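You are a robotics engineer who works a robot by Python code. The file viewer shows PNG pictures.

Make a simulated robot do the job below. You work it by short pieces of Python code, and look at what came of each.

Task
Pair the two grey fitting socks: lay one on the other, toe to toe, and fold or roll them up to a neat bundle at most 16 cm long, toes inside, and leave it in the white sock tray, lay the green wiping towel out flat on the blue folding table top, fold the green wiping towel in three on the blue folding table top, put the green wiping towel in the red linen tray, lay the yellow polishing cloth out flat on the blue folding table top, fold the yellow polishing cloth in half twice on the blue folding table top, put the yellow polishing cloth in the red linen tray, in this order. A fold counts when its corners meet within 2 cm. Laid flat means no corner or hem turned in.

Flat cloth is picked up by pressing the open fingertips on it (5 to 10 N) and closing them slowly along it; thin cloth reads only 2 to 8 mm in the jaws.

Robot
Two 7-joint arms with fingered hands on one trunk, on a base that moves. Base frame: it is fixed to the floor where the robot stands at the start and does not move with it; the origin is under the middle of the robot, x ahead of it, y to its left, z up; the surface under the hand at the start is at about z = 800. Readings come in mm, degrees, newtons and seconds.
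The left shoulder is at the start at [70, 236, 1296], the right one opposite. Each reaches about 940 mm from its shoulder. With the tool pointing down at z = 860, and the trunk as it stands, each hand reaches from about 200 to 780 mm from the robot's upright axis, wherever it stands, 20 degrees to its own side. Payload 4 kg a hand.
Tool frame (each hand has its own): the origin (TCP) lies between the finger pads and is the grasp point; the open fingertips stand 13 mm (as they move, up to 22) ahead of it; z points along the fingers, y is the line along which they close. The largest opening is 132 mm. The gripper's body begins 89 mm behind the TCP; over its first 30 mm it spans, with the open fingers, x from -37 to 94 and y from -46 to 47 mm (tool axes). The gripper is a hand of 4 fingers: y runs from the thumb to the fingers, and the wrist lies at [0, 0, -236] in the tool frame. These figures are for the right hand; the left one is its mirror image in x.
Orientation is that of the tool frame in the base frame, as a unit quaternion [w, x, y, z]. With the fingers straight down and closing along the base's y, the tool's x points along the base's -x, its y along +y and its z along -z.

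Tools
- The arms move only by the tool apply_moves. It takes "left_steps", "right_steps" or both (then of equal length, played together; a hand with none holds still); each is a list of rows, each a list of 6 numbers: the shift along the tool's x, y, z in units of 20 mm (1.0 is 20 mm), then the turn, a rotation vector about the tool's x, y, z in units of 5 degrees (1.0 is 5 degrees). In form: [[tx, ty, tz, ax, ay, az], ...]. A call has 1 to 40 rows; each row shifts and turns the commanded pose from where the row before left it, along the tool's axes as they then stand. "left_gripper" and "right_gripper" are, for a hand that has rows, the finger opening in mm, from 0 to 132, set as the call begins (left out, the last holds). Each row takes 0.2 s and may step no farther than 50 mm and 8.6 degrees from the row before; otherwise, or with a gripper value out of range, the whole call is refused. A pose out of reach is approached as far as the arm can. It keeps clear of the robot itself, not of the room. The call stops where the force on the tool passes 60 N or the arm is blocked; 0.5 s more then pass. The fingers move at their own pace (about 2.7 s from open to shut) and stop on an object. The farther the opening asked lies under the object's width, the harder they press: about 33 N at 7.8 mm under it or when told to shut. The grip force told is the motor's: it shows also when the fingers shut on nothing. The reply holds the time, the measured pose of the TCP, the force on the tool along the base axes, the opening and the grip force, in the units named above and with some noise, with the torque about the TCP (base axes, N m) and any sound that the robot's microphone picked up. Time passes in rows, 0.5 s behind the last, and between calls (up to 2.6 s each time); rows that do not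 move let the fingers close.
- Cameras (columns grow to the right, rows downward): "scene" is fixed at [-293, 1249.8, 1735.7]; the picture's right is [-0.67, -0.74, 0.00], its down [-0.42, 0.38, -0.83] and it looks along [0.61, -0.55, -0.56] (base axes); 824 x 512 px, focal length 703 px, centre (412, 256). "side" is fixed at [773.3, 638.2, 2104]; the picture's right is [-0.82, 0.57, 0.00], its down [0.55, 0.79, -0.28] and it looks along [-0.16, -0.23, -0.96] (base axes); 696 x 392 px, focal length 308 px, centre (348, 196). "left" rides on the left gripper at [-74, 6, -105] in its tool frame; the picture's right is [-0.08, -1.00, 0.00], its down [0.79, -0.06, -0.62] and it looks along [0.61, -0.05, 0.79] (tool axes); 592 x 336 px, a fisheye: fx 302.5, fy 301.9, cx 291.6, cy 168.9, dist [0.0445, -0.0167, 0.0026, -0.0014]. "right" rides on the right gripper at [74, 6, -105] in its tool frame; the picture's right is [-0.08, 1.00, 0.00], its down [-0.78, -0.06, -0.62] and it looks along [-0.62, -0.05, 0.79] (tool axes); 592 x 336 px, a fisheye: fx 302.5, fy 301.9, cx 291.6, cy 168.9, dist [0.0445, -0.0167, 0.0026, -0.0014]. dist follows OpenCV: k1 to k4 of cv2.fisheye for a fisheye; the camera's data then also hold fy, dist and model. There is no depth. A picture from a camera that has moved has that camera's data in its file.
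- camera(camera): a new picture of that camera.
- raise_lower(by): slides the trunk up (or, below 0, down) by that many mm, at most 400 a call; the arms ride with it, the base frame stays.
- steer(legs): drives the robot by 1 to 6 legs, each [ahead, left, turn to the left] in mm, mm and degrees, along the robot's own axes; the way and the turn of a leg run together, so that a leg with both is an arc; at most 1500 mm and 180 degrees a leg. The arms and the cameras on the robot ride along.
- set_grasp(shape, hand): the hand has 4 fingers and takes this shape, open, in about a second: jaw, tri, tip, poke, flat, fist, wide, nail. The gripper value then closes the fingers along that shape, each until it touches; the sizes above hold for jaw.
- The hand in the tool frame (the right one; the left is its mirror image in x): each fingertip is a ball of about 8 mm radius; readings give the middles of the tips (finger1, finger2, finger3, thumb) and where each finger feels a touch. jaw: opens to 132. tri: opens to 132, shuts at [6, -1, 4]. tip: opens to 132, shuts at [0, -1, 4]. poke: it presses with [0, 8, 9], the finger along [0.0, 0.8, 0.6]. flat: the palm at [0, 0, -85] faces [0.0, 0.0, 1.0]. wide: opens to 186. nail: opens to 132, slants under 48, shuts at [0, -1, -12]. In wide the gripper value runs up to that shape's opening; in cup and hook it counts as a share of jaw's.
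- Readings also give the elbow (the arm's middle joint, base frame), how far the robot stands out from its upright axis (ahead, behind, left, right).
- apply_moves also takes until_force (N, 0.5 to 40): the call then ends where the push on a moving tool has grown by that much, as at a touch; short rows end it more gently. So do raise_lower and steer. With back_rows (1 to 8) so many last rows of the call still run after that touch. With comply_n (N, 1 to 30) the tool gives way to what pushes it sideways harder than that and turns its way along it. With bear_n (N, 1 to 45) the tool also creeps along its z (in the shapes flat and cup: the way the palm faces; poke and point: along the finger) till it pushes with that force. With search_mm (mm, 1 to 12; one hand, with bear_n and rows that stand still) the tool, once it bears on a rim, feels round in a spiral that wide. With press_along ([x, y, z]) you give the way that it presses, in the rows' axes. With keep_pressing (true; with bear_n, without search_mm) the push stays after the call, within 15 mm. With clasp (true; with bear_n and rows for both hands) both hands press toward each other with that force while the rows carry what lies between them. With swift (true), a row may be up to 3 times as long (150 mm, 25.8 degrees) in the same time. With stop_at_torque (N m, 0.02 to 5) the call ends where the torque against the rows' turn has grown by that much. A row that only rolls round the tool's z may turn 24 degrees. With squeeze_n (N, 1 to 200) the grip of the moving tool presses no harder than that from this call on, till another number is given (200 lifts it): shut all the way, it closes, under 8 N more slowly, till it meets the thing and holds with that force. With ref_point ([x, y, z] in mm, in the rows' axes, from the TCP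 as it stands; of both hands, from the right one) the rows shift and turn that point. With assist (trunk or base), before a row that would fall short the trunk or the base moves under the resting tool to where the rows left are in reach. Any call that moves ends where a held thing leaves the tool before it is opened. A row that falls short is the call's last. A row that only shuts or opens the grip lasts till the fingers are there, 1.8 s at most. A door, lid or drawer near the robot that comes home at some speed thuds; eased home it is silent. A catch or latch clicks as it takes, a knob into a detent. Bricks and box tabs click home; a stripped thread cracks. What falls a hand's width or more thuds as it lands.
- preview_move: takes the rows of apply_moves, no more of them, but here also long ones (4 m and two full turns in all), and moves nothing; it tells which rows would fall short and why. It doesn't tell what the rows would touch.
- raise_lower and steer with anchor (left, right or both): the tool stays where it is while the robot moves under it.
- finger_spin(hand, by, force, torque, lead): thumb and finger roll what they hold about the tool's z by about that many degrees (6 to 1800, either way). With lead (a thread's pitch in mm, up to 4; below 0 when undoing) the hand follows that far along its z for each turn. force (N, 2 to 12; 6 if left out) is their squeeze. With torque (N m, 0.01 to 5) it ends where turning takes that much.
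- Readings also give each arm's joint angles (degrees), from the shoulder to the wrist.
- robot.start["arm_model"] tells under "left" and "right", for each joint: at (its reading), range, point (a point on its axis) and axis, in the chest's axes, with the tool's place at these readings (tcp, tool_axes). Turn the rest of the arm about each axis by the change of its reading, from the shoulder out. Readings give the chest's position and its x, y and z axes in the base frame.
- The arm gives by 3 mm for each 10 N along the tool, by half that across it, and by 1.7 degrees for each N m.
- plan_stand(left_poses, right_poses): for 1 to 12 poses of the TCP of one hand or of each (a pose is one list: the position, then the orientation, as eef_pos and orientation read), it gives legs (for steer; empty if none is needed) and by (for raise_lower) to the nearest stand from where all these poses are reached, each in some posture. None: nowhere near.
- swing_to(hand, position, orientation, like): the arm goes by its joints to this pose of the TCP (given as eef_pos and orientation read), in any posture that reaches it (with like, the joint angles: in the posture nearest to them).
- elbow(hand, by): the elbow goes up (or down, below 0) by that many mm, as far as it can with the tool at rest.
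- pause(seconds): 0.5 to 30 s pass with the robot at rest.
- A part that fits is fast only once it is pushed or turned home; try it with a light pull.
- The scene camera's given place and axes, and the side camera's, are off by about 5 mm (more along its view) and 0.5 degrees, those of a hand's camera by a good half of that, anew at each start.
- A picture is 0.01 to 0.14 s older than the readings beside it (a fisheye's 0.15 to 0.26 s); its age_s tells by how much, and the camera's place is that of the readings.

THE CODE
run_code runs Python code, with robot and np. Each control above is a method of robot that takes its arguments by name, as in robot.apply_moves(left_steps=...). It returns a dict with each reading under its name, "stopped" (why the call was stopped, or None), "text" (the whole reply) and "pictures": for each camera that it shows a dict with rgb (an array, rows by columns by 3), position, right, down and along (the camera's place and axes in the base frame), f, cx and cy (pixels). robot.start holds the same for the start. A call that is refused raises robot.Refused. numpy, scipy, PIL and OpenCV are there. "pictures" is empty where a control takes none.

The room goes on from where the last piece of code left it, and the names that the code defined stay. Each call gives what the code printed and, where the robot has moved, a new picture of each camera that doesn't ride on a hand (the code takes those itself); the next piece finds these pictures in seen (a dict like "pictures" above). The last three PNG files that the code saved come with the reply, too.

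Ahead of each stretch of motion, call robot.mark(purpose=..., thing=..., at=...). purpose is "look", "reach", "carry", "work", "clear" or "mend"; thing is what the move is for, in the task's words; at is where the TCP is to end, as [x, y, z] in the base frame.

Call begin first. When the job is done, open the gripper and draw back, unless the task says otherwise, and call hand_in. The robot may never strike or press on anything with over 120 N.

Request:
begin()

```text
The code runs in /workdir/runs/start0.
time: 0.0
left_eef_pos: [343.8, 454.9, 1107.8]
left_orientation: [-0.001, 0.0, 1.0, -0.001]
left_contact_force: [0.7, -0.2, 0.0]
left_ft_torque: [-0.02, -0.02, 0.03]
left_opening: 131.6
left_finger_force: 0.1
left_shape: jaw
left_fingertips: [[-23.1, 73.9, 5.0], [0.5, 72.9, 5.5], [22.6, 74.0, 5.1], [0.0, -75.4, 4.6]]
left_joint angles: [4.1, 143.6, -20.2, 130.0, -42.9, 31.7, -138.1]
left_elbow: [81.5, 449.7, 1571.0]
right_eef_pos: [559.6, 6.8, 1125.8]
right_orientation: [-0.002, 0.0, 1.0, -0.001]
right_contact_force: [0.8, 0.4, -0.2]
right_ft_torque: [0.0, 0.03, 0.02]
right_opening: 131.5
right_finger_force: 0.0
right_shape: jaw
right_fingertips: [[23.2, 73.4, 4.9], [-0.2, 73.6, 5.4], [-23.2, 73.4, 4.3], [0.4, -74.9, 3.3]]
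right_joint angles: [116.7, 3.9, -105.6, 76.0, -83.7, 29.0, 70.1]
right_elbow: [385.8, -228.1, 1444.5]
trunk travel left (down, up): [-775.0, 165.0]
robot x, y, heading: [-0.6, -0.6, -0.0]
stands out: [611.0, 288.0, 539.0, 301.0]
chest position: [3.7, 2.2, 1295.8]
chest axes: [[1.0, 0.0, -0.003], [0.0, 1.0, -0.0016], [0.003, 0.0016, 1.0]]
at 0 s; pictures: scene, side
```

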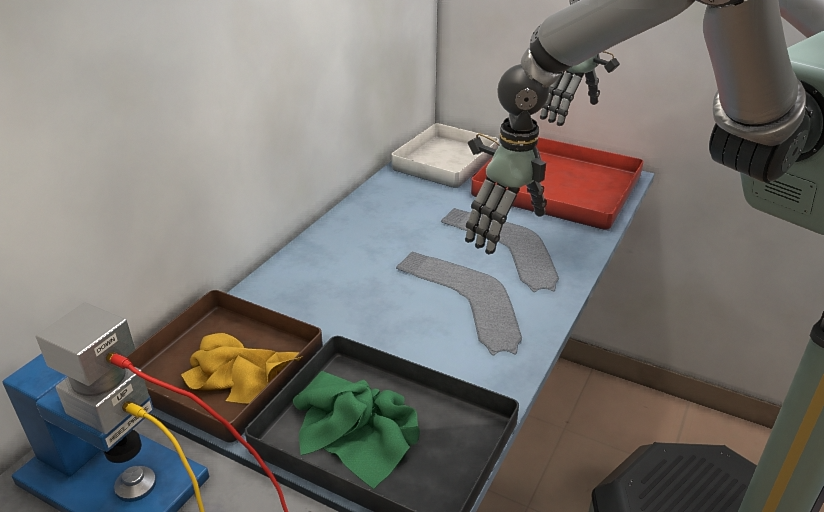

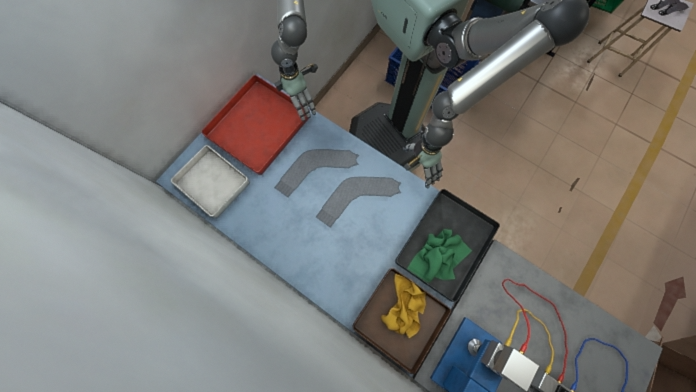

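```python
import numpy as np, cv2, json
from PIL import Image
from scipy.spatial.transform import Rotation as Rot
print(robot.start.keys())
print(robot.start['arm_model'])
P={}
for c in ['scene','side','left','right']:
    r=robot.camera(camera=c)
    P[c]=r['pictures'][c]
    print(c,{k:v for k,v in P[c].items() if k!='rgb'})
def save(im,name,s=1):
    im=np.ascontiguousarray(im)
    if s!=1: im=cv2.resize(im,None,fx=s,fy=s,interpolation=cv2.INTER_CUBIC)
    Image.fromarray(im).save(name)
save(P['left']['rgb'],'l.png',2);save(P['right']['rgb'],'r.png',2);save(P['scene']['rgb'],'s.png',2)
```

```text
dict_keys(['stopped', 'text', 'time', 'left_eef_pos', 'left_orientation', 'left_contact_force', 'left_ft_torque', 'left_opening', 'left_finger_force', 'left_shape', 'left_fingertips', 'left_joint angles', 'left_elbow', 'right_eef_pos', 'right_orientation', 'right_contact_force', 'right_ft_torque', 'right_opening', 'right_finger_force', 'right_shape', 'right_fingertips', 'right_joint angles', 'right_elbow', 'trunk travel left (down, up)', 'robot x, y, heading', 'stands out', 'chest position', 'chest axes', 'pictures', 'arm_model'])
{'left': {'at': [4.05, 143.61, -20.16, 129.96, -42.95, 31.71, -138.1], 'range': [[-66.0, 170.0], [-23.0, 147.0], [-147.0, 147.0], [2.0, 144.0], [-84.0, 84.0], [-115.0, 115.0], [-172.0, 172.0]], 'point': [[66.1, 160.2, 0.7], [66.1, 233.4, 0.9], [60.0, 295.1, 84.6], [75.4, 447.8, 275.8], [308.1, 420.7, 119.0], [336.0, 451.5, 52.4], [336.2, 451.7, -2.6]], 'axis': [[0.0, -1.0, -0.0016], [0.9973, -0.0001, 0.0736], [0.0593, -0.5919, -0.8038], [-0.3027, 0.7566, -0.5795], [-0.5656, -0.632, -0.5298], [-0.7442, 0.6679, -0.0023], [-0.005, -0.0021, 1.0]], 'slides': [False, False, False, False, False, False, False], 'tcp': [337.1, 452.0, -183.9], 'tool_axes':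 [[-1.0, 0.0001, -0.005], [0.0001, 1.0, 0.0021], [0.005, 0.0021, -1.0]]}, 'right': {'at': [116.73, 3.91, -105.58, 76.0, -83.67, 29.0, 70.06], 'range': [[-66.0, 170.0], [-23.0, 147.0], [-147.0, 147.0], [2.0, 144.0], [-84.0, 84.0], [-115.0, 115.0], [-172.0, 172.0]], 'point': [[66.1, -164.3, 0.2], [66.1, -237.6, 0.1], [158.9, -244.8, 47.1], [380.8, -231.4, 150.3], [515.8, 15.9, 139.7], [551.9, 3.0, 71.2], [552.2, 3.1, 16.2]], 'axis': [[0.0, -1.0, -0.0016], [0.4525, 0.0014, -0.8918], [0.8897, -0.069, 0.4513], [-0.4195, 0.2665, 0.8677], [0.8197, -0.2995, 0.4883], [0.3414, 0.9399, 0.0034], [0.0049, 0.0018, -1.0]], 'slides': [False, False, False, False, False, False, False], 'tcp': [553.1, 3.5, -165.2], 'tool_axes': [[-1.0, 0.0004, -0.0049], [0.0004, 1.0, 0.0018], [0.0049, 0.0018, -1.0]]}}
scene {'position': array([-293. , 1249.8, 1735.7]), 'right': array([-0.6694, -0.7429,  0.    ]), 'down': array([-0.419 ,  0.3776, -0.8257]), 'along': array([ 0.6134, -0.5528, -0.564 ]), 'f': 703.4, 'cx': 412.0, 'cy': 256.0, 'age_s': 0.031}
side {'position': array([ 773.3,  638.2, 2104. ]), 'right': array([-0.8235,  0.5673,  0.    ]), 'down': array([ 0.5451,  0.7913, -0.2769]), 'along': array([-0.1571, -0.2281, -0.9609]), 'f': 307.6, 'cx': 348.0, 'cy': 196.0, 'age_s': 0.025}
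left {'position': array([ 417.6,  462.4, 1213.5]), 'right': array([ 7.880e-02, -9.969e-01,  5.000e-04]), 'down': array([-0.7844, -0.0617,  0.6172]), 'along': array([-0.6153, -0.049 , -0.7868]), 'f': 302.5, 'cx': 291.6, 'cy': 168.9, 'fy': 301.9, 'dist': array([ 0.0445, -0.0167,  0.0026, -0.0014]), 'model': 'fisheye', 'age_s': 0.196}
right {'position': array([ 486.7,   14. , 1231.2]), 'right': array([ 7.84e-02,  9.97e-01, -3.00e-04]), 'down': array([ 0.7844, -0.0615,  0.6172]), 'along': array([ 0.6152, -0.0486, -0.7868]), 'f': 302.5, 'cx': 291.6, 'cy': 168.9, 'fy': 301.9, 'dist': array([ 0.0445, -0.0167,  0.0026, -0.0014]), 'model': 'fisheye', 'age_s': 0.249}
at 0 s; pictures: l.png, r.png, s.png
```

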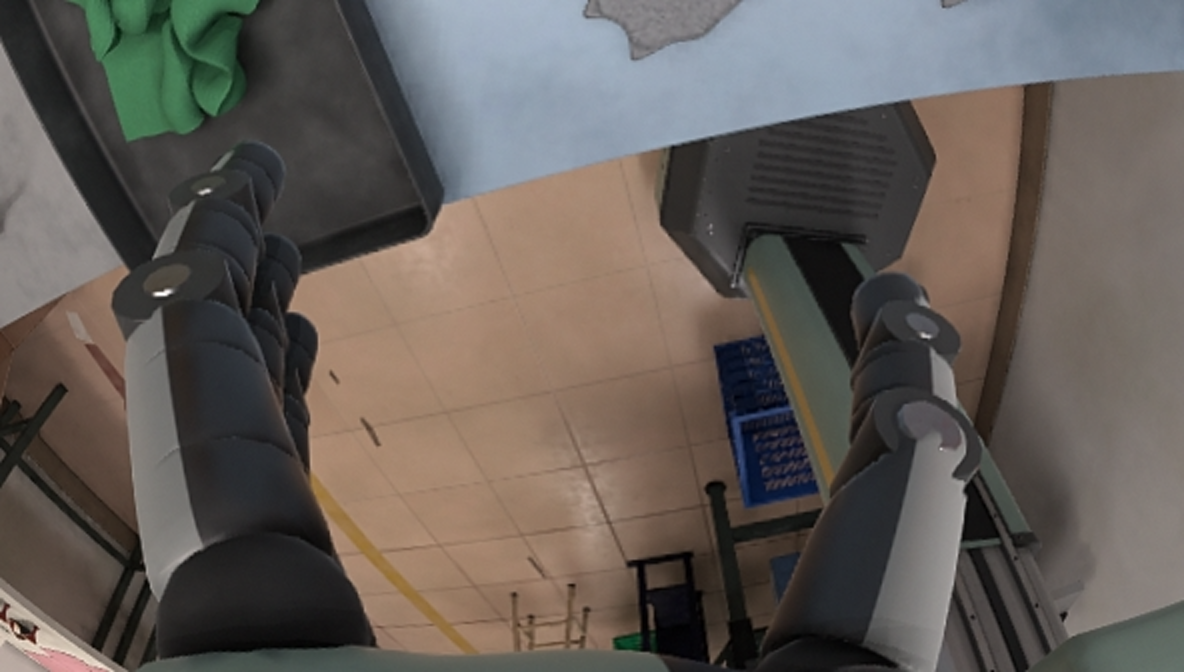

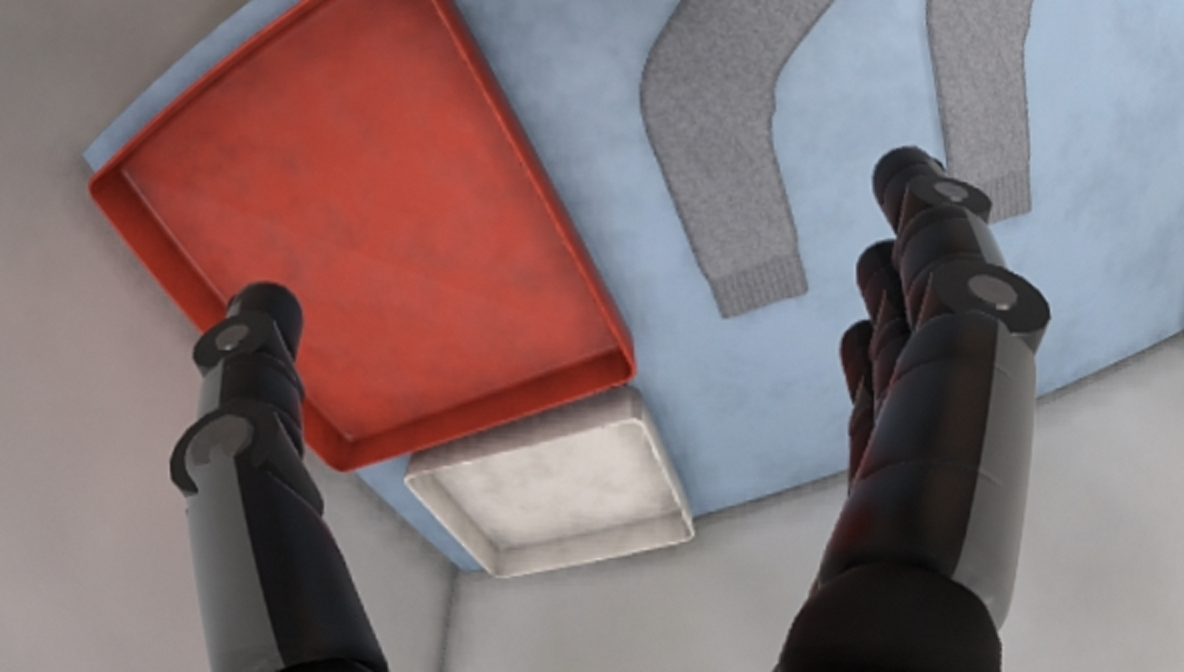

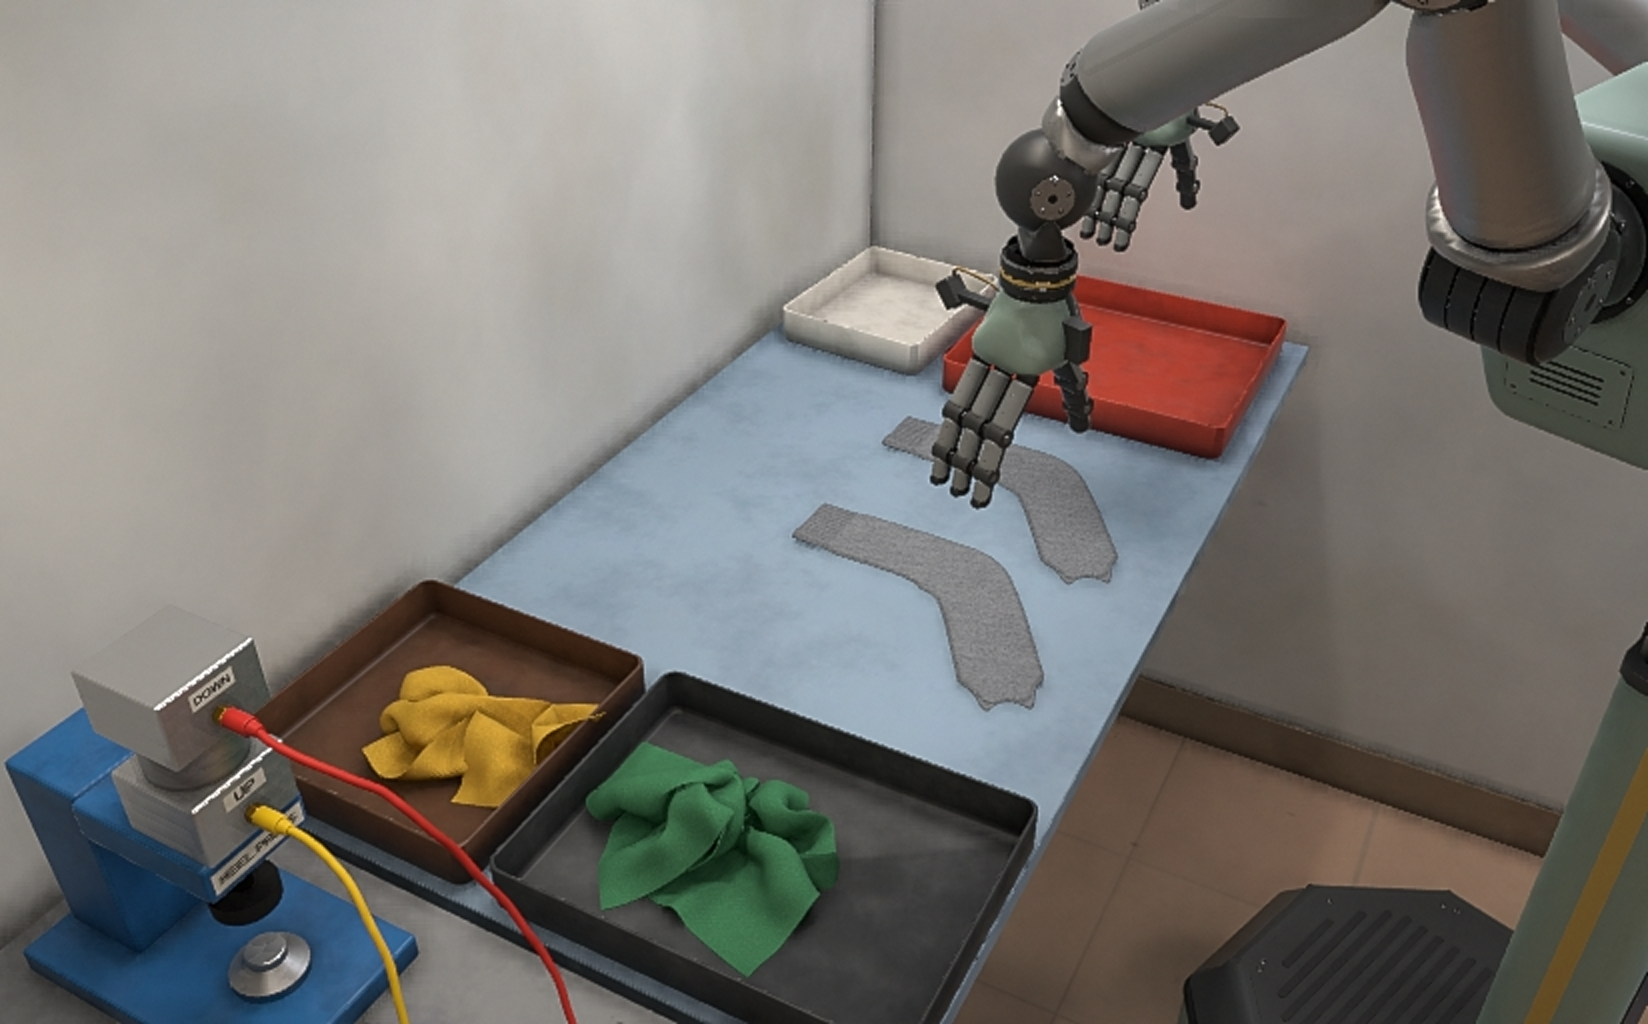

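```python
def proj(pic,X):
    X=np.asarray(X,float); d=X-pic['position']
    x=d@pic['right'];y=d@pic['down'];z=d@pic['along']
    if 'dist' in pic:
        r=np.hypot(x,y);th=np.arctan2(r,z);k=pic['dist']
        td=th*(1+k[0]*th**2+k[1]*th**4+k[2]*th**6+k[3]*th**8)
        s=td/np.maximum(r,1e-9)
        u=pic['cx']+pic['f']*x*s;v=pic['cy']+pic['fy']*y*s
        u=np.where(th>1.35,-1000,u)
    else:
        u=pic['cx']+pic['f']*x/z;v=pic['cy']+pic['f']*y/z
        u=np.where(z<=0,-1000,u)
    return np.stack([u,v],-1)
def ray(pic,u,v):
    if 'dist' in pic:
        a=(u-pic['cx'])/pic['f'];b=(v-pic['cy'])/pic['fy'];td=np.hypot(a,b);th=td;k=pic['dist']
        for i in range(20): th=td/(1+k[0]*th**2+k[1]*th**4+k[2]*th**6+k[3]*th**8)
        s=np.sin(th)/max(td,1e-9)
        d=a*s*pic['right']+b*s*pic['down']+np.cos(th)*pic['along']
    else:
        d=(u-pic['cx'])/pic['f']*pic['right']+(v-pic['cy'])/pic['f']*pic['down']+pic['along']
    return d/np.linalg.norm(d)
def onz(pic,u,v,z=800):
    d=ray(pic,u,v);p=pic['position'];return p+d*(z-p[2])/d[2]
def tri(obs):
    A=np.zeros((3,3));b=np.zeros(3)
    for pic,u,v in obs:
        d=ray(pic,u,v);M=np.eye(3)-np.outer(d,d);A+=M;b+=M@pic['position']
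    X=np.linalg.solve(A,b)
    return X,[float(np.linalg.norm(np.cross(ray(pic,u,v),X-pic['position']))) for pic,u,v in obs]
def ortho(pic,x0=200,x1=950,y0=-500,y1=800,z=800,s=1.0,grid=50,pts=None):
    # picture: up = +x, left = +y
    W=int((y1-y0)*s);H=int((x1-x0)*s)
    cc,rr=np.meshgrid(np.arange(W),np.arange(H))
    X=np.stack([x1-rr/s,y1-cc/s,np.full(cc.shape,z,float)],-1)
    uv=proj(pic,X).astype(np.float32)
    im=cv2.remap(np.ascontiguousarray(pic['rgb']),uv[...,0],uv[...,1],cv2.INTER_CUBIC)
    if grid:
        ov=im.copy()
        for x in range(int(np.ceil(x0/grid))*grid,int(x1)+1,grid):
            r=int(round((x1-x)*s));cv2.line(ov,(0,r),(W,r),(255,255,255),1)
        for y in range(int(np.ceil(y0/grid))*grid,int(y1)+1,grid):
            c=int(round((y1-y)*s));cv2.line(ov,(c,0),(c,H),(255,255,255),1)
        im=cv2.addWeighted(ov,0.25,im,0.75,0)
        for x in range(int(np.ceil(x0/grid))*grid,int(x1)+1,grid):
            r=int(round((x1-x)*s));cv2.putText(im,str(x),(2,r-2),0,0.4,(255,255,0),1)
        for y in range(int(np.ceil(y0/grid))*grid,int(y1)+1,grid):
            c=int(round((y1-y)*s));cv2.putText(im,str(y),(c+2,12),0,0.4,(255,255,0),1)
    if pts is not None:
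        for p in pts: cv2.circle(im,(int(round((y1-p[1])*s)),int(round((x1-p[0])*s))),3,(255,0,255),-1)
    return im
save(ortho(P['scene'],s=1.2),'a.png');save(ortho(P['side'],s=1.2),'b.png');save(ortho(P['right'],s=1.2),'c.png')
```

```text
at 0 s; pictures: a.png, b.png, c.png
```

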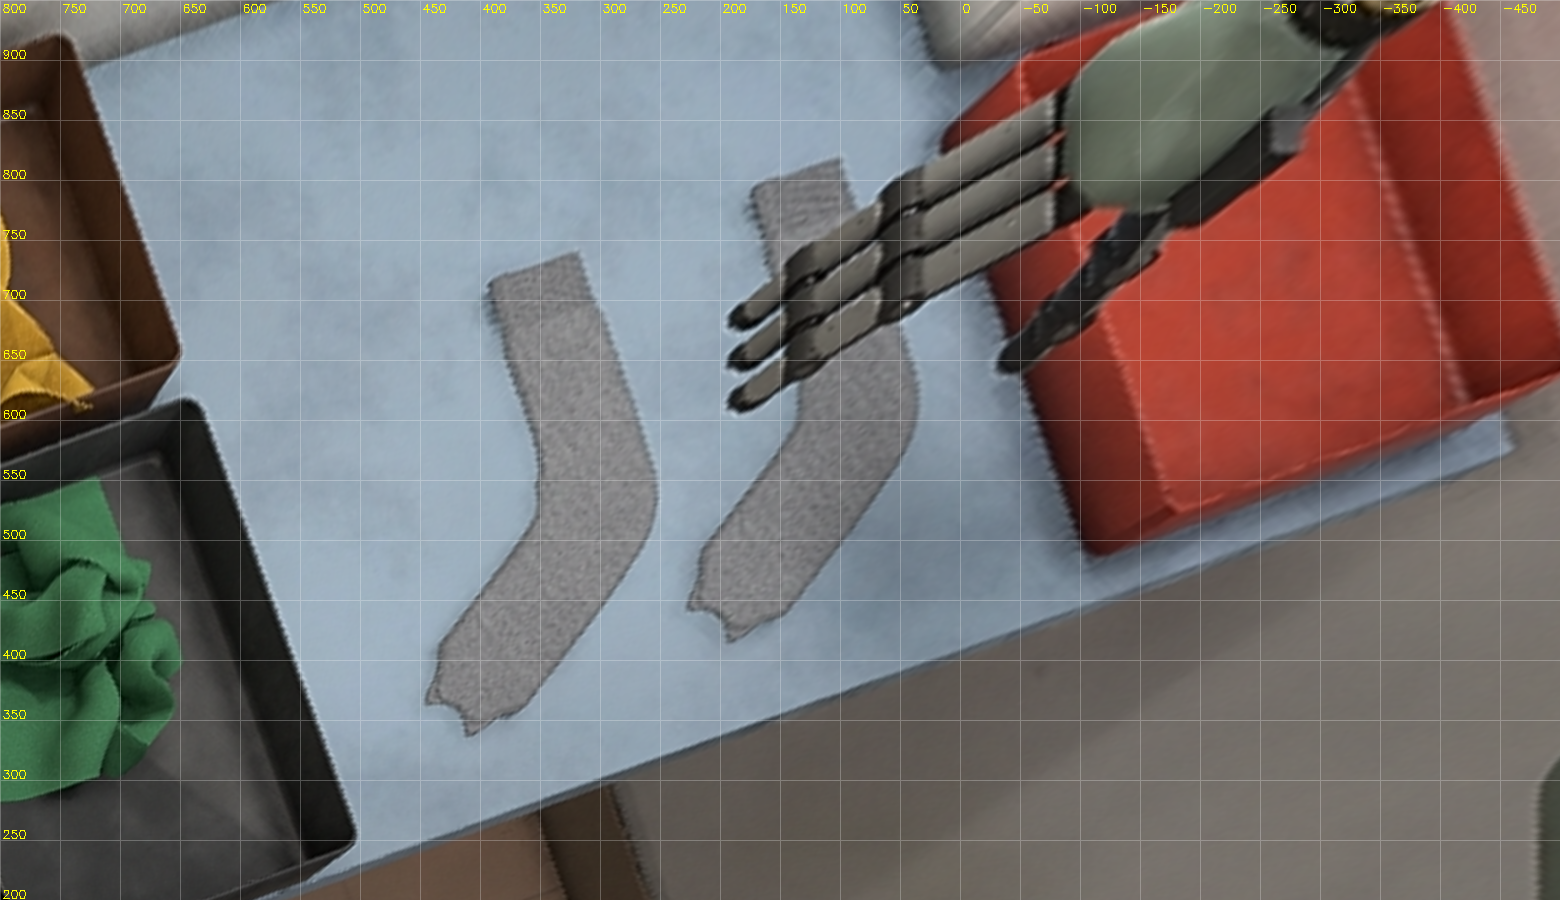

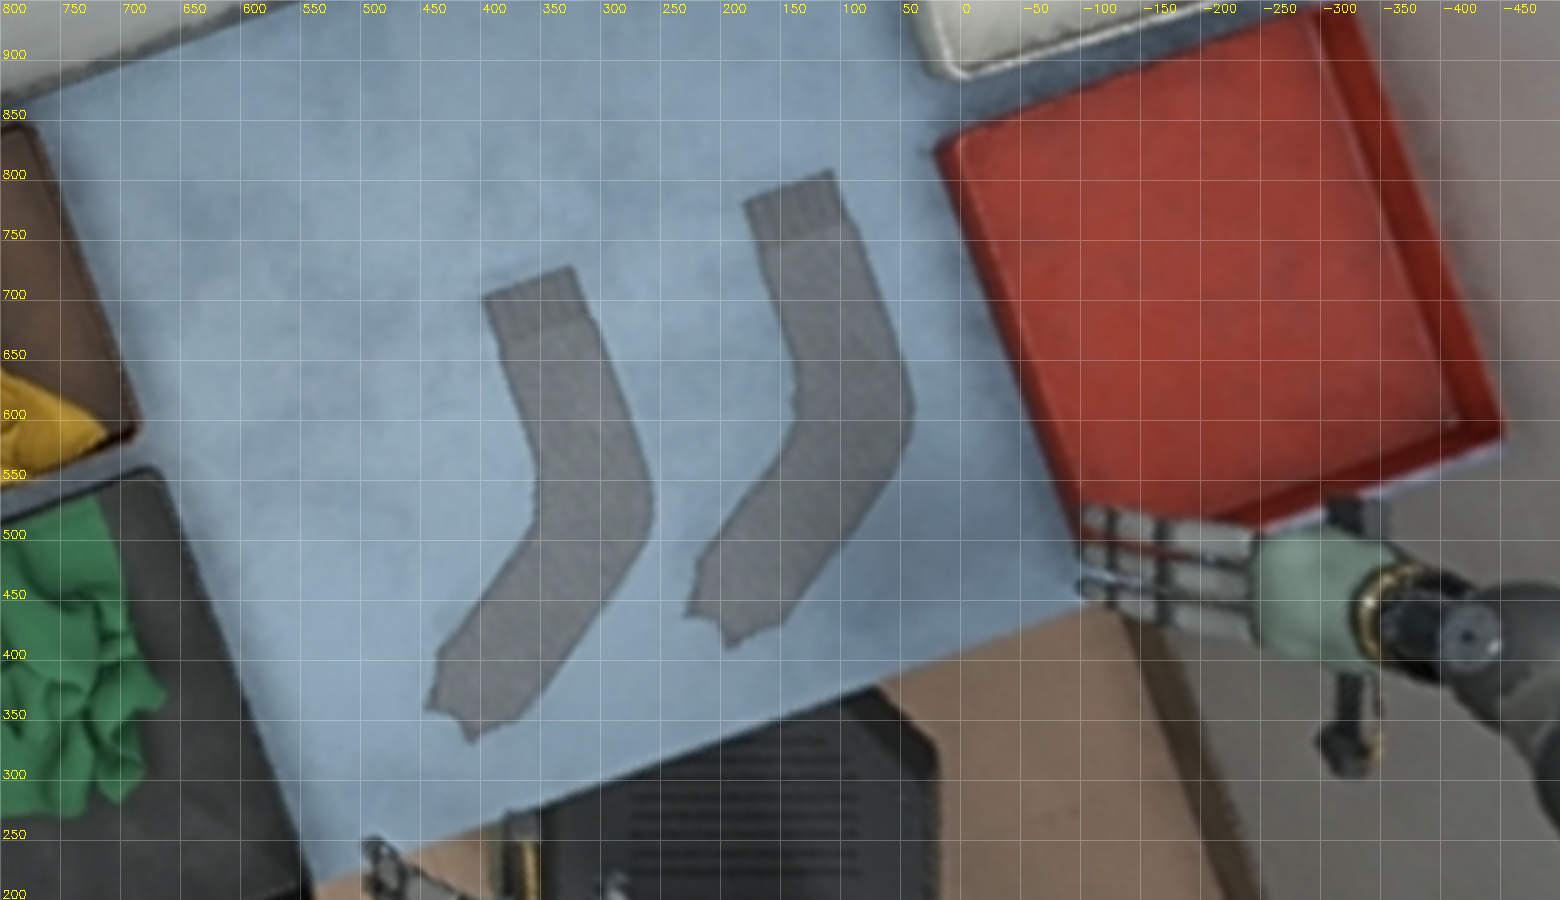

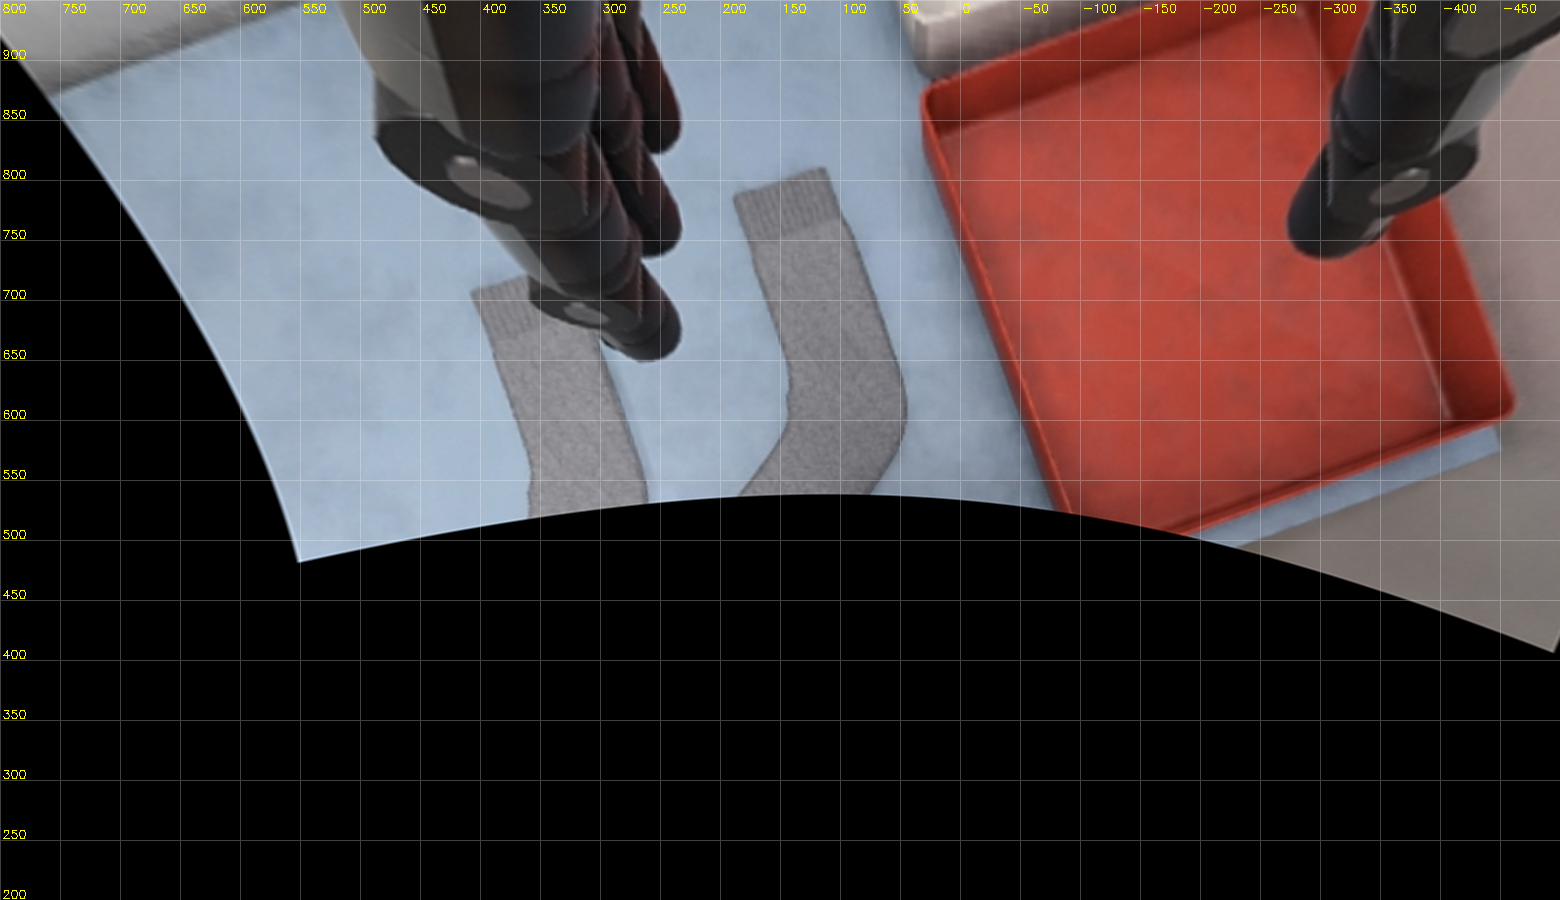

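```python
TH=np.radians(20.0)
RT=np.array([[np.cos(TH),-np.sin(TH),0],[np.sin(TH),np.cos(TH),0],[0,0,1]])
def T2B(p): return np.asarray(p,float)@RT.T
def B2T(p): return np.asarray(p,float)@RT
def tpic(pic):
    q=dict(pic)
    for k in ['position','right','down','along']: q[k]=B2T(pic[k])
    return q
def tor(pic,u0=350,u1=1150,v0=-700,v1=800,**k): return ortho(tpic(pic),u0,u1,v0,v1,**k)
save(tor(P['side'],s=1.1),'a.png');save(tor(P['scene'],s=1.1),'b.png')
save(P['side']['rgb'][0:392,140:600],'c.png',3)
```

```text
at 0 s; pictures: a.png, b.png, c.png
```

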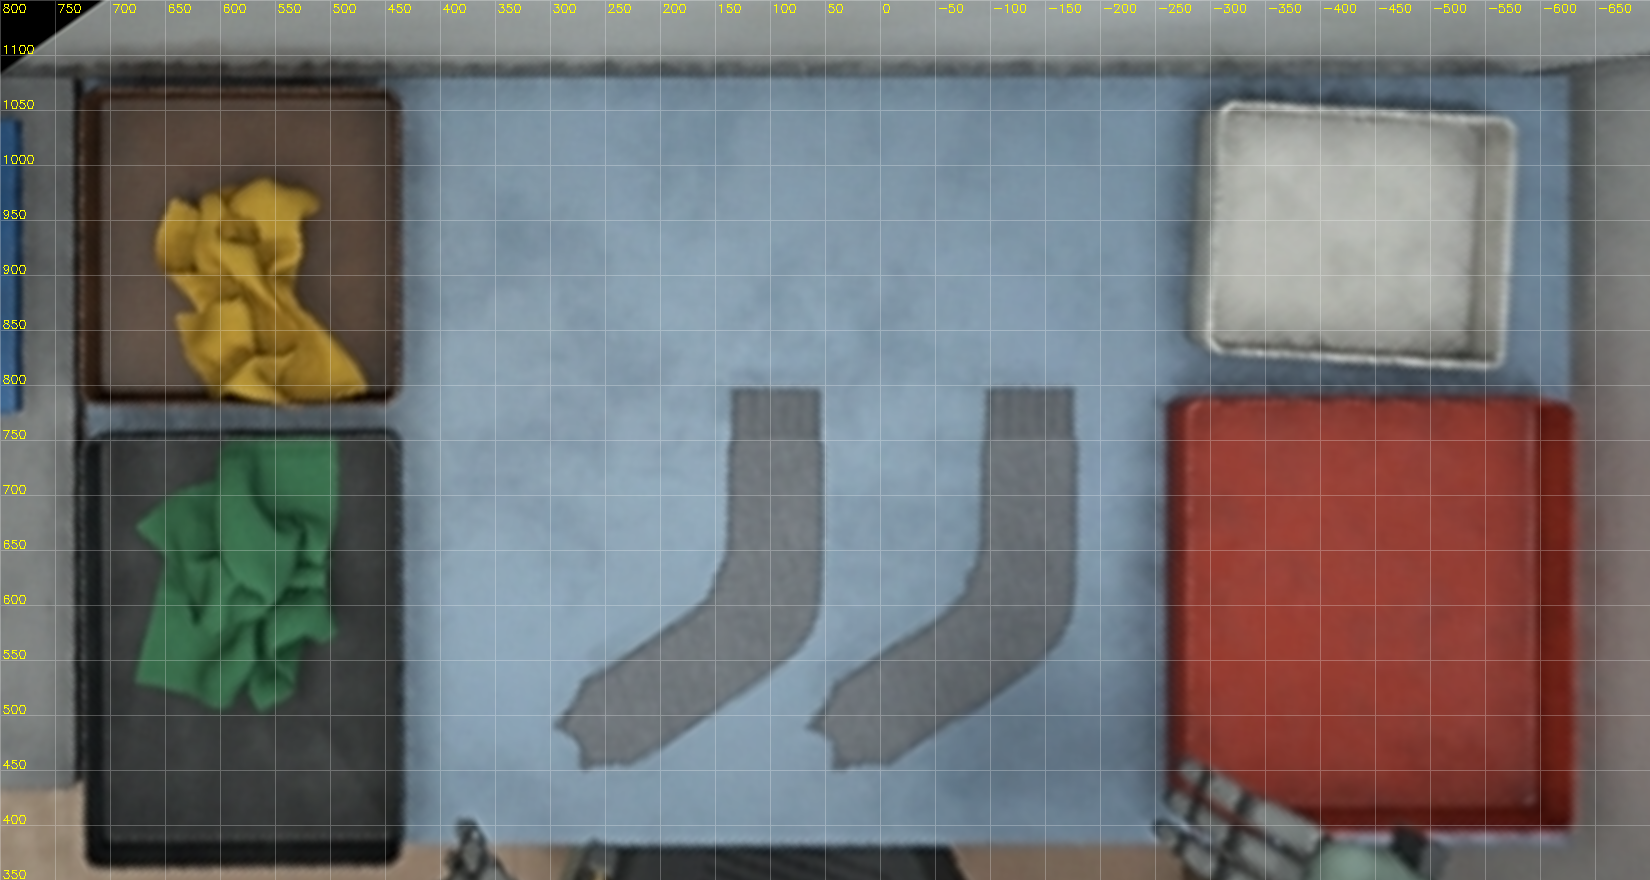

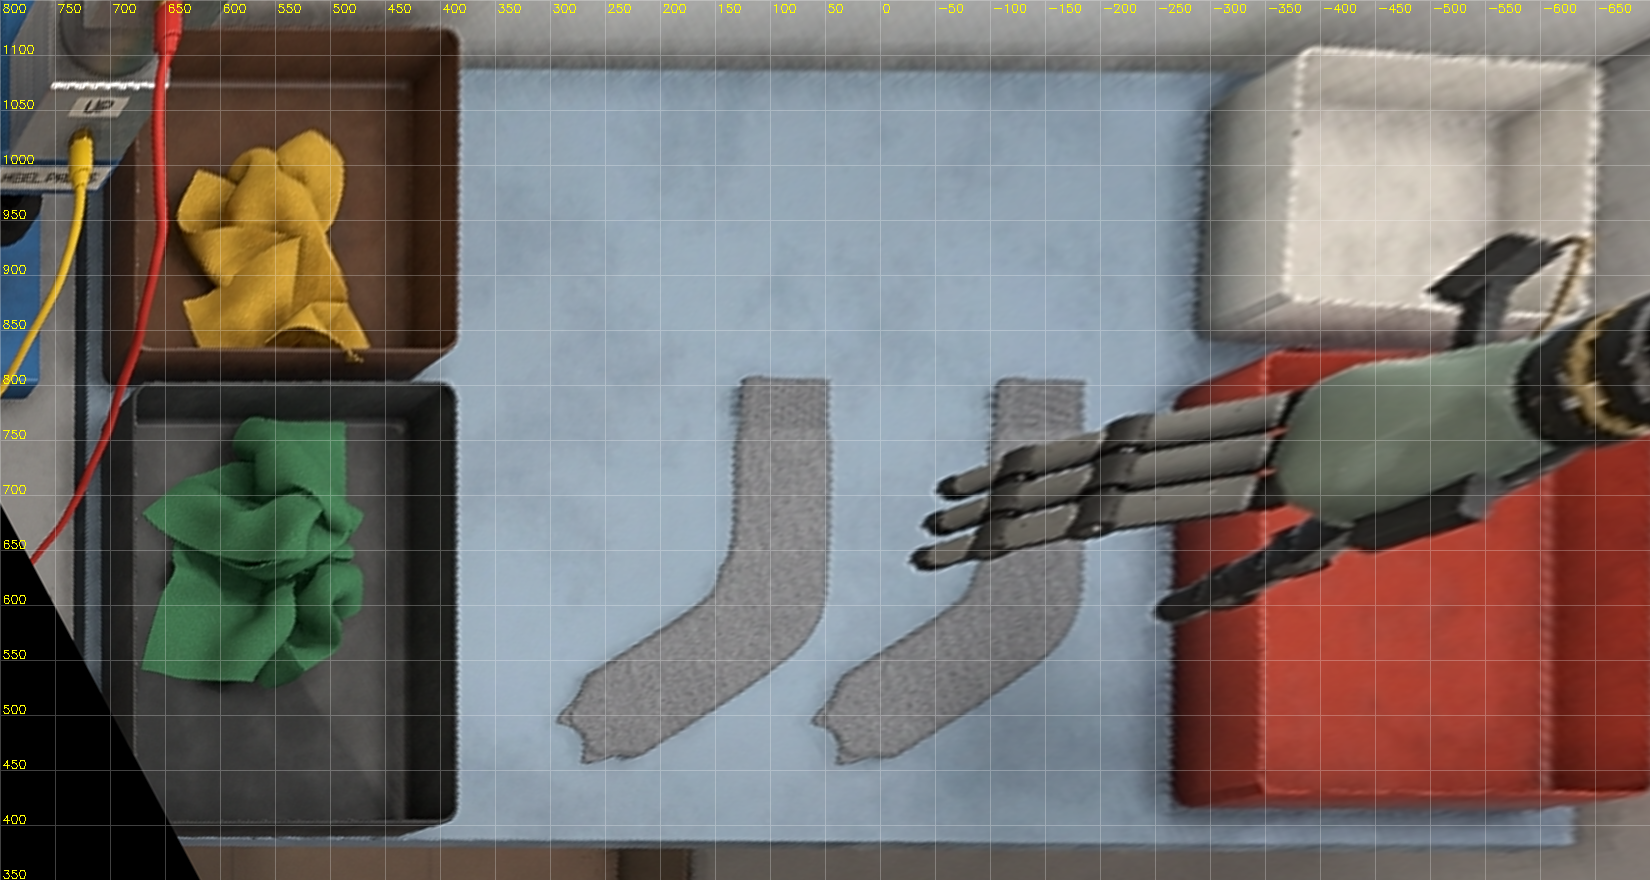

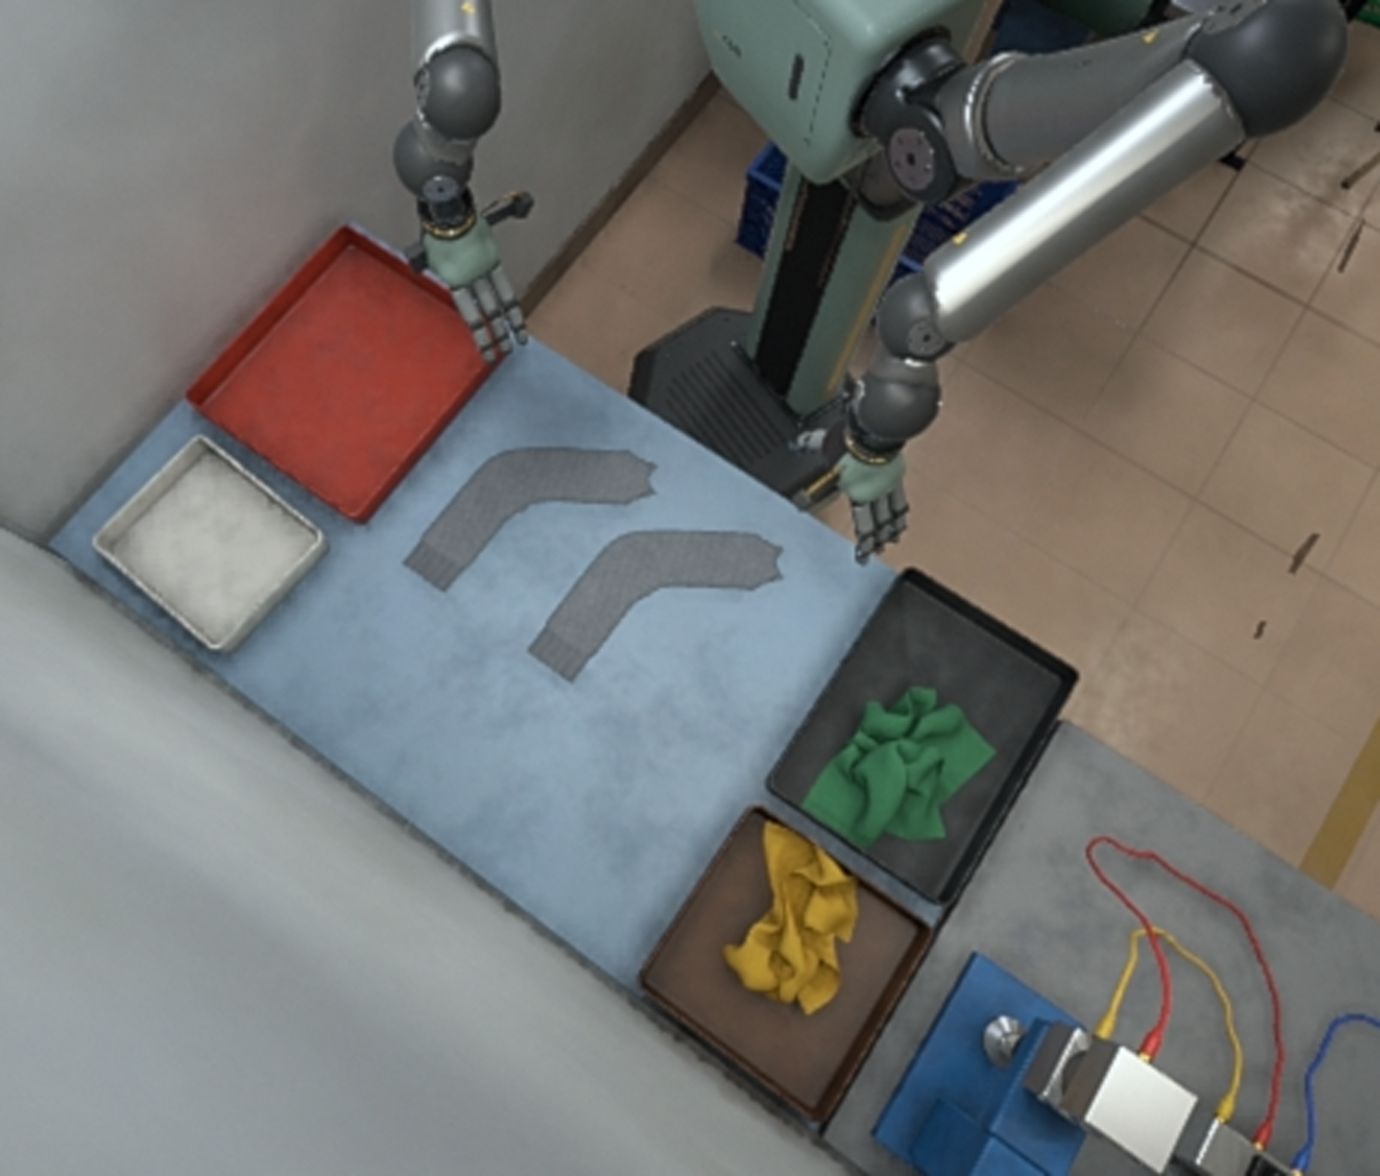

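```python
AM=robot.start['arm_model']
def fk(h,q,full=False):
    m=AM[h];Rr=np.eye(3);t=np.zeros(3);pts=[];axs=[]
    for i in range(7):
        p=Rr@np.array(m['point'][i])+t;a=Rr@np.array(m['axis'][i]);a/=np.linalg.norm(a)
        pts.append(p);axs.append(a)
        D=Rot.from_rotvec(a*np.radians(q[i]-m['at'][i])).as_matrix()
        Rr=D@Rr;t=D@(t-p)+p
    tcp=Rr@np.array(m['tcp'])+t;Rt=Rr@np.array(m['tool_axes']).T
    return (tcp,Rt,np.array(pts),np.array(axs)) if full else (tcp,Rt)
def ik(h,p,Rt,q0,it=150):
    q=np.array(q0,float);rg=np.array(AM[h]['range']);mid=rg.mean(1);hw=(rg[:,1]-rg[:,0])/2
    for k in range(it):
        t,Rc,pts,axs=fk(h,q,True)
        e=np.r_[(p-t)/300,Rot.from_matrix(Rt@Rc.T).as_rotvec()]
        J=np.vstack([np.cross(axs,t-pts).T/300,axs.T])
        Ji=J.T@np.linalg.inv(J@J.T+1e-3*np.eye(6))
        g=-((q-mid)/hw)**5*0.05
        dq=Ji@e+(np.eye(7)-Ji@J)@g*(k<it-20)
        dq=np.degrees(dq);dq*=min(1,10/max(abs(dq).max(),1e-9))
        q=np.clip(q+dq,rg[:,0]+2,rg[:,1]-2)
    t,Rc=fk(h,q)
    return q,np.linalg.norm(p-t),np.degrees(Rot.from_matrix(Rt@Rc.T).magnitude())
def Rdown(ydeg,tilt=None):
    # tool pointing down, tool y (thumb->fingers) at azimuth ydeg
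    a=np.radians(ydeg);y=np.array([np.cos(a),np.sin(a),0]);z=np.array([0,0,-1.]);x=np.cross(y,z)
    R=np.stack([x,y,z],1)
    if tilt is not None: R=Rot.from_rotvec(np.radians(np.array(tilt,float))).as_matrix()@R
    return R
for h,pt in [('left',(400,150)),('left',(600,150)),('left',(350,-50)),('right',(400,-150)),('right',(620,-150)),('right',(620,30))]:
    print(h,pt)
    q=AM[h]['at']
    for yd in [-90,-45,0,45,90,135,180,225,270]:
        qq,e,ea=ik(h,np.array([pt[0],pt[1],810-1296.]),Rdown(yd),q)
        print('  ',yd,np.round(qq),round(e),round(ea), np.round(fk(h,qq,True)[2][3]))
print(B2T(tri([(P['scene'],1305/2,348/2),(P['side'],140+325/3,228/3)])[0]))
for nm,a,b in [('white near-left',(915/2,345/2),(140+322/3,540/3)),('white far-left',(784/2,305/2),(140+218/3,648/3)),('white far-right',(873/2,247/2),(140+95/3,540/3)),('red near right',(1285/2,319/2),(140+348/3,228/3)),('black far right',(672/2,673/2),(140+768/3,783/3)),('black near right',(1036/2,805/2),(140+910/3,570/3)),('brown far right',(428/2,581/2),(140+642/3,975/3))]:
    X,e=tri([(P['scene'],*a),(P['side'],*b)]);print(nm,np.round(B2T(X)),np.round(e))
```

```text
left (400, 150)
   -90 [ -64.  145.  -25.   96.   57.   30. -170.] 224 125 [327. 443.  98.]
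   -45 [ -64.  145.   14.  114.  -11.    6. -170.] 102 82 [339. 426. 101.]
   0 [ -64.  145.   32.  118.  -33.   -7. -170.] 130 31 [342. 419. 107.]
   45 [ -64.  145.   38.  119.  -41.  -10. -139.] 150 18 [342. 417. 109.]
   90 [-64. 145.  38. 119. -41. -10. -94.] 150 18 [342. 417. 109.]
   135 [-64. 145.  38. 119. -41. -10. -49.] 150 18 [342. 417. 109.]
   180 [-64. 145.  38. 119. -41. -10.  -4.] 150 18 [342. 417. 109.]
   225 [-64. 145.  38. 119. -41. -10.  41.] 150 18 [342. 417. 109.]
   270 [ -64.  145.  -25.   96.   57.   30. -170.] 224 125 [327. 443.  98.]
left (600, 150)
   -90 [ -64.  145.  -34.   70.   77.   22. -170.] 367 108 [324. 447.  99.]
   -45 [ -64.  145.   -8.   85.   25.   24. -170.] 253 84 [333. 436.  98.]
   0 [ -64.  145.   20.   85.  -17.   21. -170.] 212 47 [340. 424. 103.]
   45 [ -64.  145.   39.   85.  -40.   13. -155.] 234 25 [342. 416. 110.]
   90 [ -64.  145.   39.   85.  -40.   13. -110.] 234 25 [342. 416. 110.]
   135 [-64. 145.  39.  85. -40.  13. -65.] 234 25 [342. 416. 110.]
   180 [-64. 145.  39.  85. -40.  13. -20.] 234 25 [342. 416. 110.]
   225 [-64. 145.  39.  85. -40.  13.  25.] 234 25 [342. 416. 110.]
   270 [ -64.  145.  -34.   70.   77.   22. -170.] 367 108 [324. 447.  99.]
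left (350, -50)
   -90 [ -64.  145.    9.  105.   19.   27. -170.] 274 124 [338. 429. 100.]
   -45 [ -64.  145.   42.  119.  -30.   -6. -170.] 260 72 [343. 415. 111.]
   0 [ -64.  145.   55.  124.  -51.  -15. -154.] 303 40 [343. 411. 117.]
   45 [ -64.  145.   55.  124.  -51.  -15. -109.] 303 40 [343. 411. 117.]
   90 [-64. 145.  55. 124. -51. -15. -64.] 303 40 [343. 411. 117.]
   135 [-64. 145.  55. 124. -51. -15. -19.] 303 40 [343. 411. 117.]
   180 [-64. 145.  55. 124. -51. -15.  26.] 303 40 [343. 411. 117.]
   225 [-64. 145.  55. 124. -51. -15.  71.] 303 40 [343. 411. 117.]
   270 [ -64.  145.    9.  105.   19.   27. -170.] 274 124 [338. 429. 100.]
right (400, -150)
   -90 [ 40.  13. -56. 113. -82. -67. 170.] 286 80 [ 304. -287. -250.]
   -45 [ 54.  35. -77. 111. -82. -33. 170.] 51 33 [ 314. -413. -170.]
   0 [  74.   36. -103.  112.  -73.  -20.  164.] 0 0 [ 352. -415.  -90.]
   45 [  78.   35. -109.  112.  -69.  -18.  121.] 0 0 [ 361. -410.  -71.]
   90 [  80.   34. -111.  112.  -68.  -18.   76.] 0 0 [ 363. -409.  -66.]
   135 [  80.   34. -111.  112.  -68.  -18.   31.] 0 0 [ 363. -408.  -64.]
   180 [  80.   34. -112.  112.  -68.  -18.  -14.] 0 0 [ 364. -408.  -64.]
   225 [  80.   34. -112.  112.  -67.  -17.  -59.] 0 0 [ 364. -407.  -63.]
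   270 [ 40.  13. -56. 113. -82. -67. 170.] 286 80 [ 304. -287. -250.]
right (620, -150)
   -90 [  32.   -6.    2.   67.  -34. -101.  125.] 0 0 [ 276. -202. -277.]
   -45 [ 66.  15. -73.  48. -82. -23. 163.] 0 0 [ 385. -298. -128.]
   0 [ 76.  16. -98.  54. -73.  -4. 128.] 0 0 [ 398. -301.  -86.]
   45 [  79.   15. -106.   56.  -69.    2.   87.] 0 0 [ 402. -299.  -72.]
   90 [  80.   15. -107.   56.  -68.    3.   43.] 0 0 [ 403. -298.  -69.]
   135 [  80.   15. -108.   56.  -68.    3.   -2.] 0 0 [ 403. -298.  -67.]
   180 [  81.   15. -109.   56.  -67.    4.  -46.] 0 0 [ 403. -298.  -66.]
   225 [  81.   15. -111.   57.  -66.    5.  -90.] 0 0 [ 404. -297.  -62.]
   270 [  32.   -6.    2.   67.  -34. -101.  125.] 0 0 [ 276. -202. -277.]
right (620, 30)
   -90 [ 72. -21. -54.   4. -66. -40. 170.] 43 19 [371. -89. -81.]
   -45 [  74.  -21. -125.   11.  -69.   24.  170.] 32 6 [ 365.  -89. -101.]
   0 [  78.  -19. -126.   22.  -65.   24.  141.] 0 0 [374. -98. -85.]
   45 [  79.  -18. -129.   26.  -63.   26.   99.] 0 0 [ 379. -104.  -79.]
   90 [  80.  -18. -129.   27.  -62.   26.   55.] 0 0 [ 380. -106.  -77.]
   135 [  80.  -18. -130.   27.  -62.   26.   10.] 0 0 [ 380. -106.  -77.]
   180 [  80.  -18. -130.   27.  -62.   26.  -35.] 0 0 [ 380. -106.  -77.]
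   225 [  80.  -18. -130.   27.  -62.   27.  -79.] 0 0 [ 380. -106.  -76.]
   270 [ 72. -21. -54.   4. -66. -40. 170.] 43 19 [371. -89. -81.]
[ 398.20347809 -679.24719555  765.08519048]
white near-left [ 840. -271.  853.] [5. 5.]
white far-left [1044. -279.  863.] [3. 3.]
white far-right [1030. -534.  854.] [2. 2.]
red near right [ 417. -579.  854.] [4. 4.]
black far right [760. 439. 851.] [0. 0.]
black near right [392. 440. 852.] [2. 2.]
brown far right [1053.  441.  858.] [4. 4.]
at 0 s; pictures: none, as the robot has not moved
```

```python
QL=[80,34,111,112,68,-18,0];QR=[80,34,-111,112,-68,-18,0]
for h,pt in [('left',(400,150)),('left',(360,-60)),('left',(360,180)),('left',(620,150))]:
    print(h,pt)
    for yd in [90,123,180,225,270,303,360]:
        qq,e,ea=ik(h,np.array([pt[0],pt[1],810-1296.]),Rdown(yd),QL)
        print('  ',yd,np.round(qq),round(e),round(ea), np.round(fk(h,qq,True)[2][3]))
def avgpic(c,n=4):
    ps=[robot.camera(camera=c)['pictures'][c] for i in range(n)]
    p=dict(ps[-1]);p['rgb']=np.clip(np.mean([q['rgb'].astype(float) for q in ps],0)+.5,0,255).astype(np.uint8);return p
S0=avgpic('side');C0=avgpic('scene');R0=avgpic('right');L0=avgpic('left')
k=dict(u0=420,u1=840,v0=-220,v1=340,s=2.5)
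save(tor(S0,**k),'a.png');save(tor(R0,**k),'b.png');save(tor(L0,**k),'c.png')
```

```text
left (400, 150)
   90 [111. -21. 145. 125.  31. -12. -64.] 215 28 [384. 126.  94.]
   123 [111. -21. 145. 125.  31. -12. -31.] 215 28 [384. 126.  94.]
   180 [111. -21. 145. 125.  31. -12.  26.] 215 28 [384. 126.  94.]
   225 [111. -21. 145. 125.  31. -12.  71.] 215 28 [384. 126.  94.]
   270 [111. -21. 145. 125.  31. -12. 116.] 215 28 [384. 126.  94.]
   303 [111. -21. 145. 125.  31. -12. 149.] 215 28 [384. 126.  94.]
   360 [116. -21. 145. 125.  25.  -3. 170.] 257 18 [373. 126. 125.]
left (360, -60)
   90 [125. -21. 145. 142.  13. -33. -27.] 539 74 [351. 125. 171.]
   123 [125. -21. 145. 142.  13. -33.   6.] 539 74 [351. 125. 171.]
   180 [125. -21. 145. 142.  13. -33.  63.] 539 74 [351. 125. 171.]
   225 [125. -21. 145. 142.  13. -33. 108.] 539 74 [351. 125. 171.]
   270 [125. -21. 145. 142.  13. -33. 153.] 539 74 [351. 125. 171.]
   303 [126. -21. 145. 142.  15. -24. 170.] 527 60 [347. 125. 176.]
   360 [127. -21. 145. 142.  22. -10. 170.] 486 19 [345. 125. 180.]
left (360, 180)
   90 [109. -21. 145. 130.  31. -17. -69.] 185 24 [387. 126.  84.]
   123 [109. -21. 145. 130.  31. -17. -36.] 185 24 [387. 126.  84.]
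   180 [109. -21. 145. 130.  31. -17.  21.] 185 24 [387. 126.  84.]
   225 [109. -21. 145. 130.  31. -17.  66.] 185 25 [387. 126.  84.]
   270 [109. -21. 145. 130.  31. -17. 111.] 185 25 [387. 126.  84.]
   303 [109. -21. 145. 130.  31. -17. 144.] 185 24 [387. 126.  84.]
   360 [113. -21. 145. 130.  26. -11. 170.] 217 16 [379. 126. 109.]
left (620, 150)
   90 [ 95. -21. 145.  66.  40.  24. -50.] 42 4 [398. 126.   7.]
   123 [ 95. -21. 145.  66.  40.  24. -17.] 42 4 [398. 126.   7.]
   180 [ 95. -21. 145.  66.  40.  24.  40.] 42 4 [398. 126.   7.]
   225 [ 95. -21. 145.  66.  40.  24.  85.] 42 4 [398. 126.   7.]
   270 [ 95. -21. 145.  66.  40.  24. 130.] 42 4 [398. 126.   7.]
   303 [ 95. -21. 145.  66.  40.  24. 163.] 42 4 [398. 126.   7.]
   360 [110. -15. 145.  76.  15.  40. 170.] 299 32 [393. 159.  97.]
at 0 s; pictures: a.png, b.png, c.png
```

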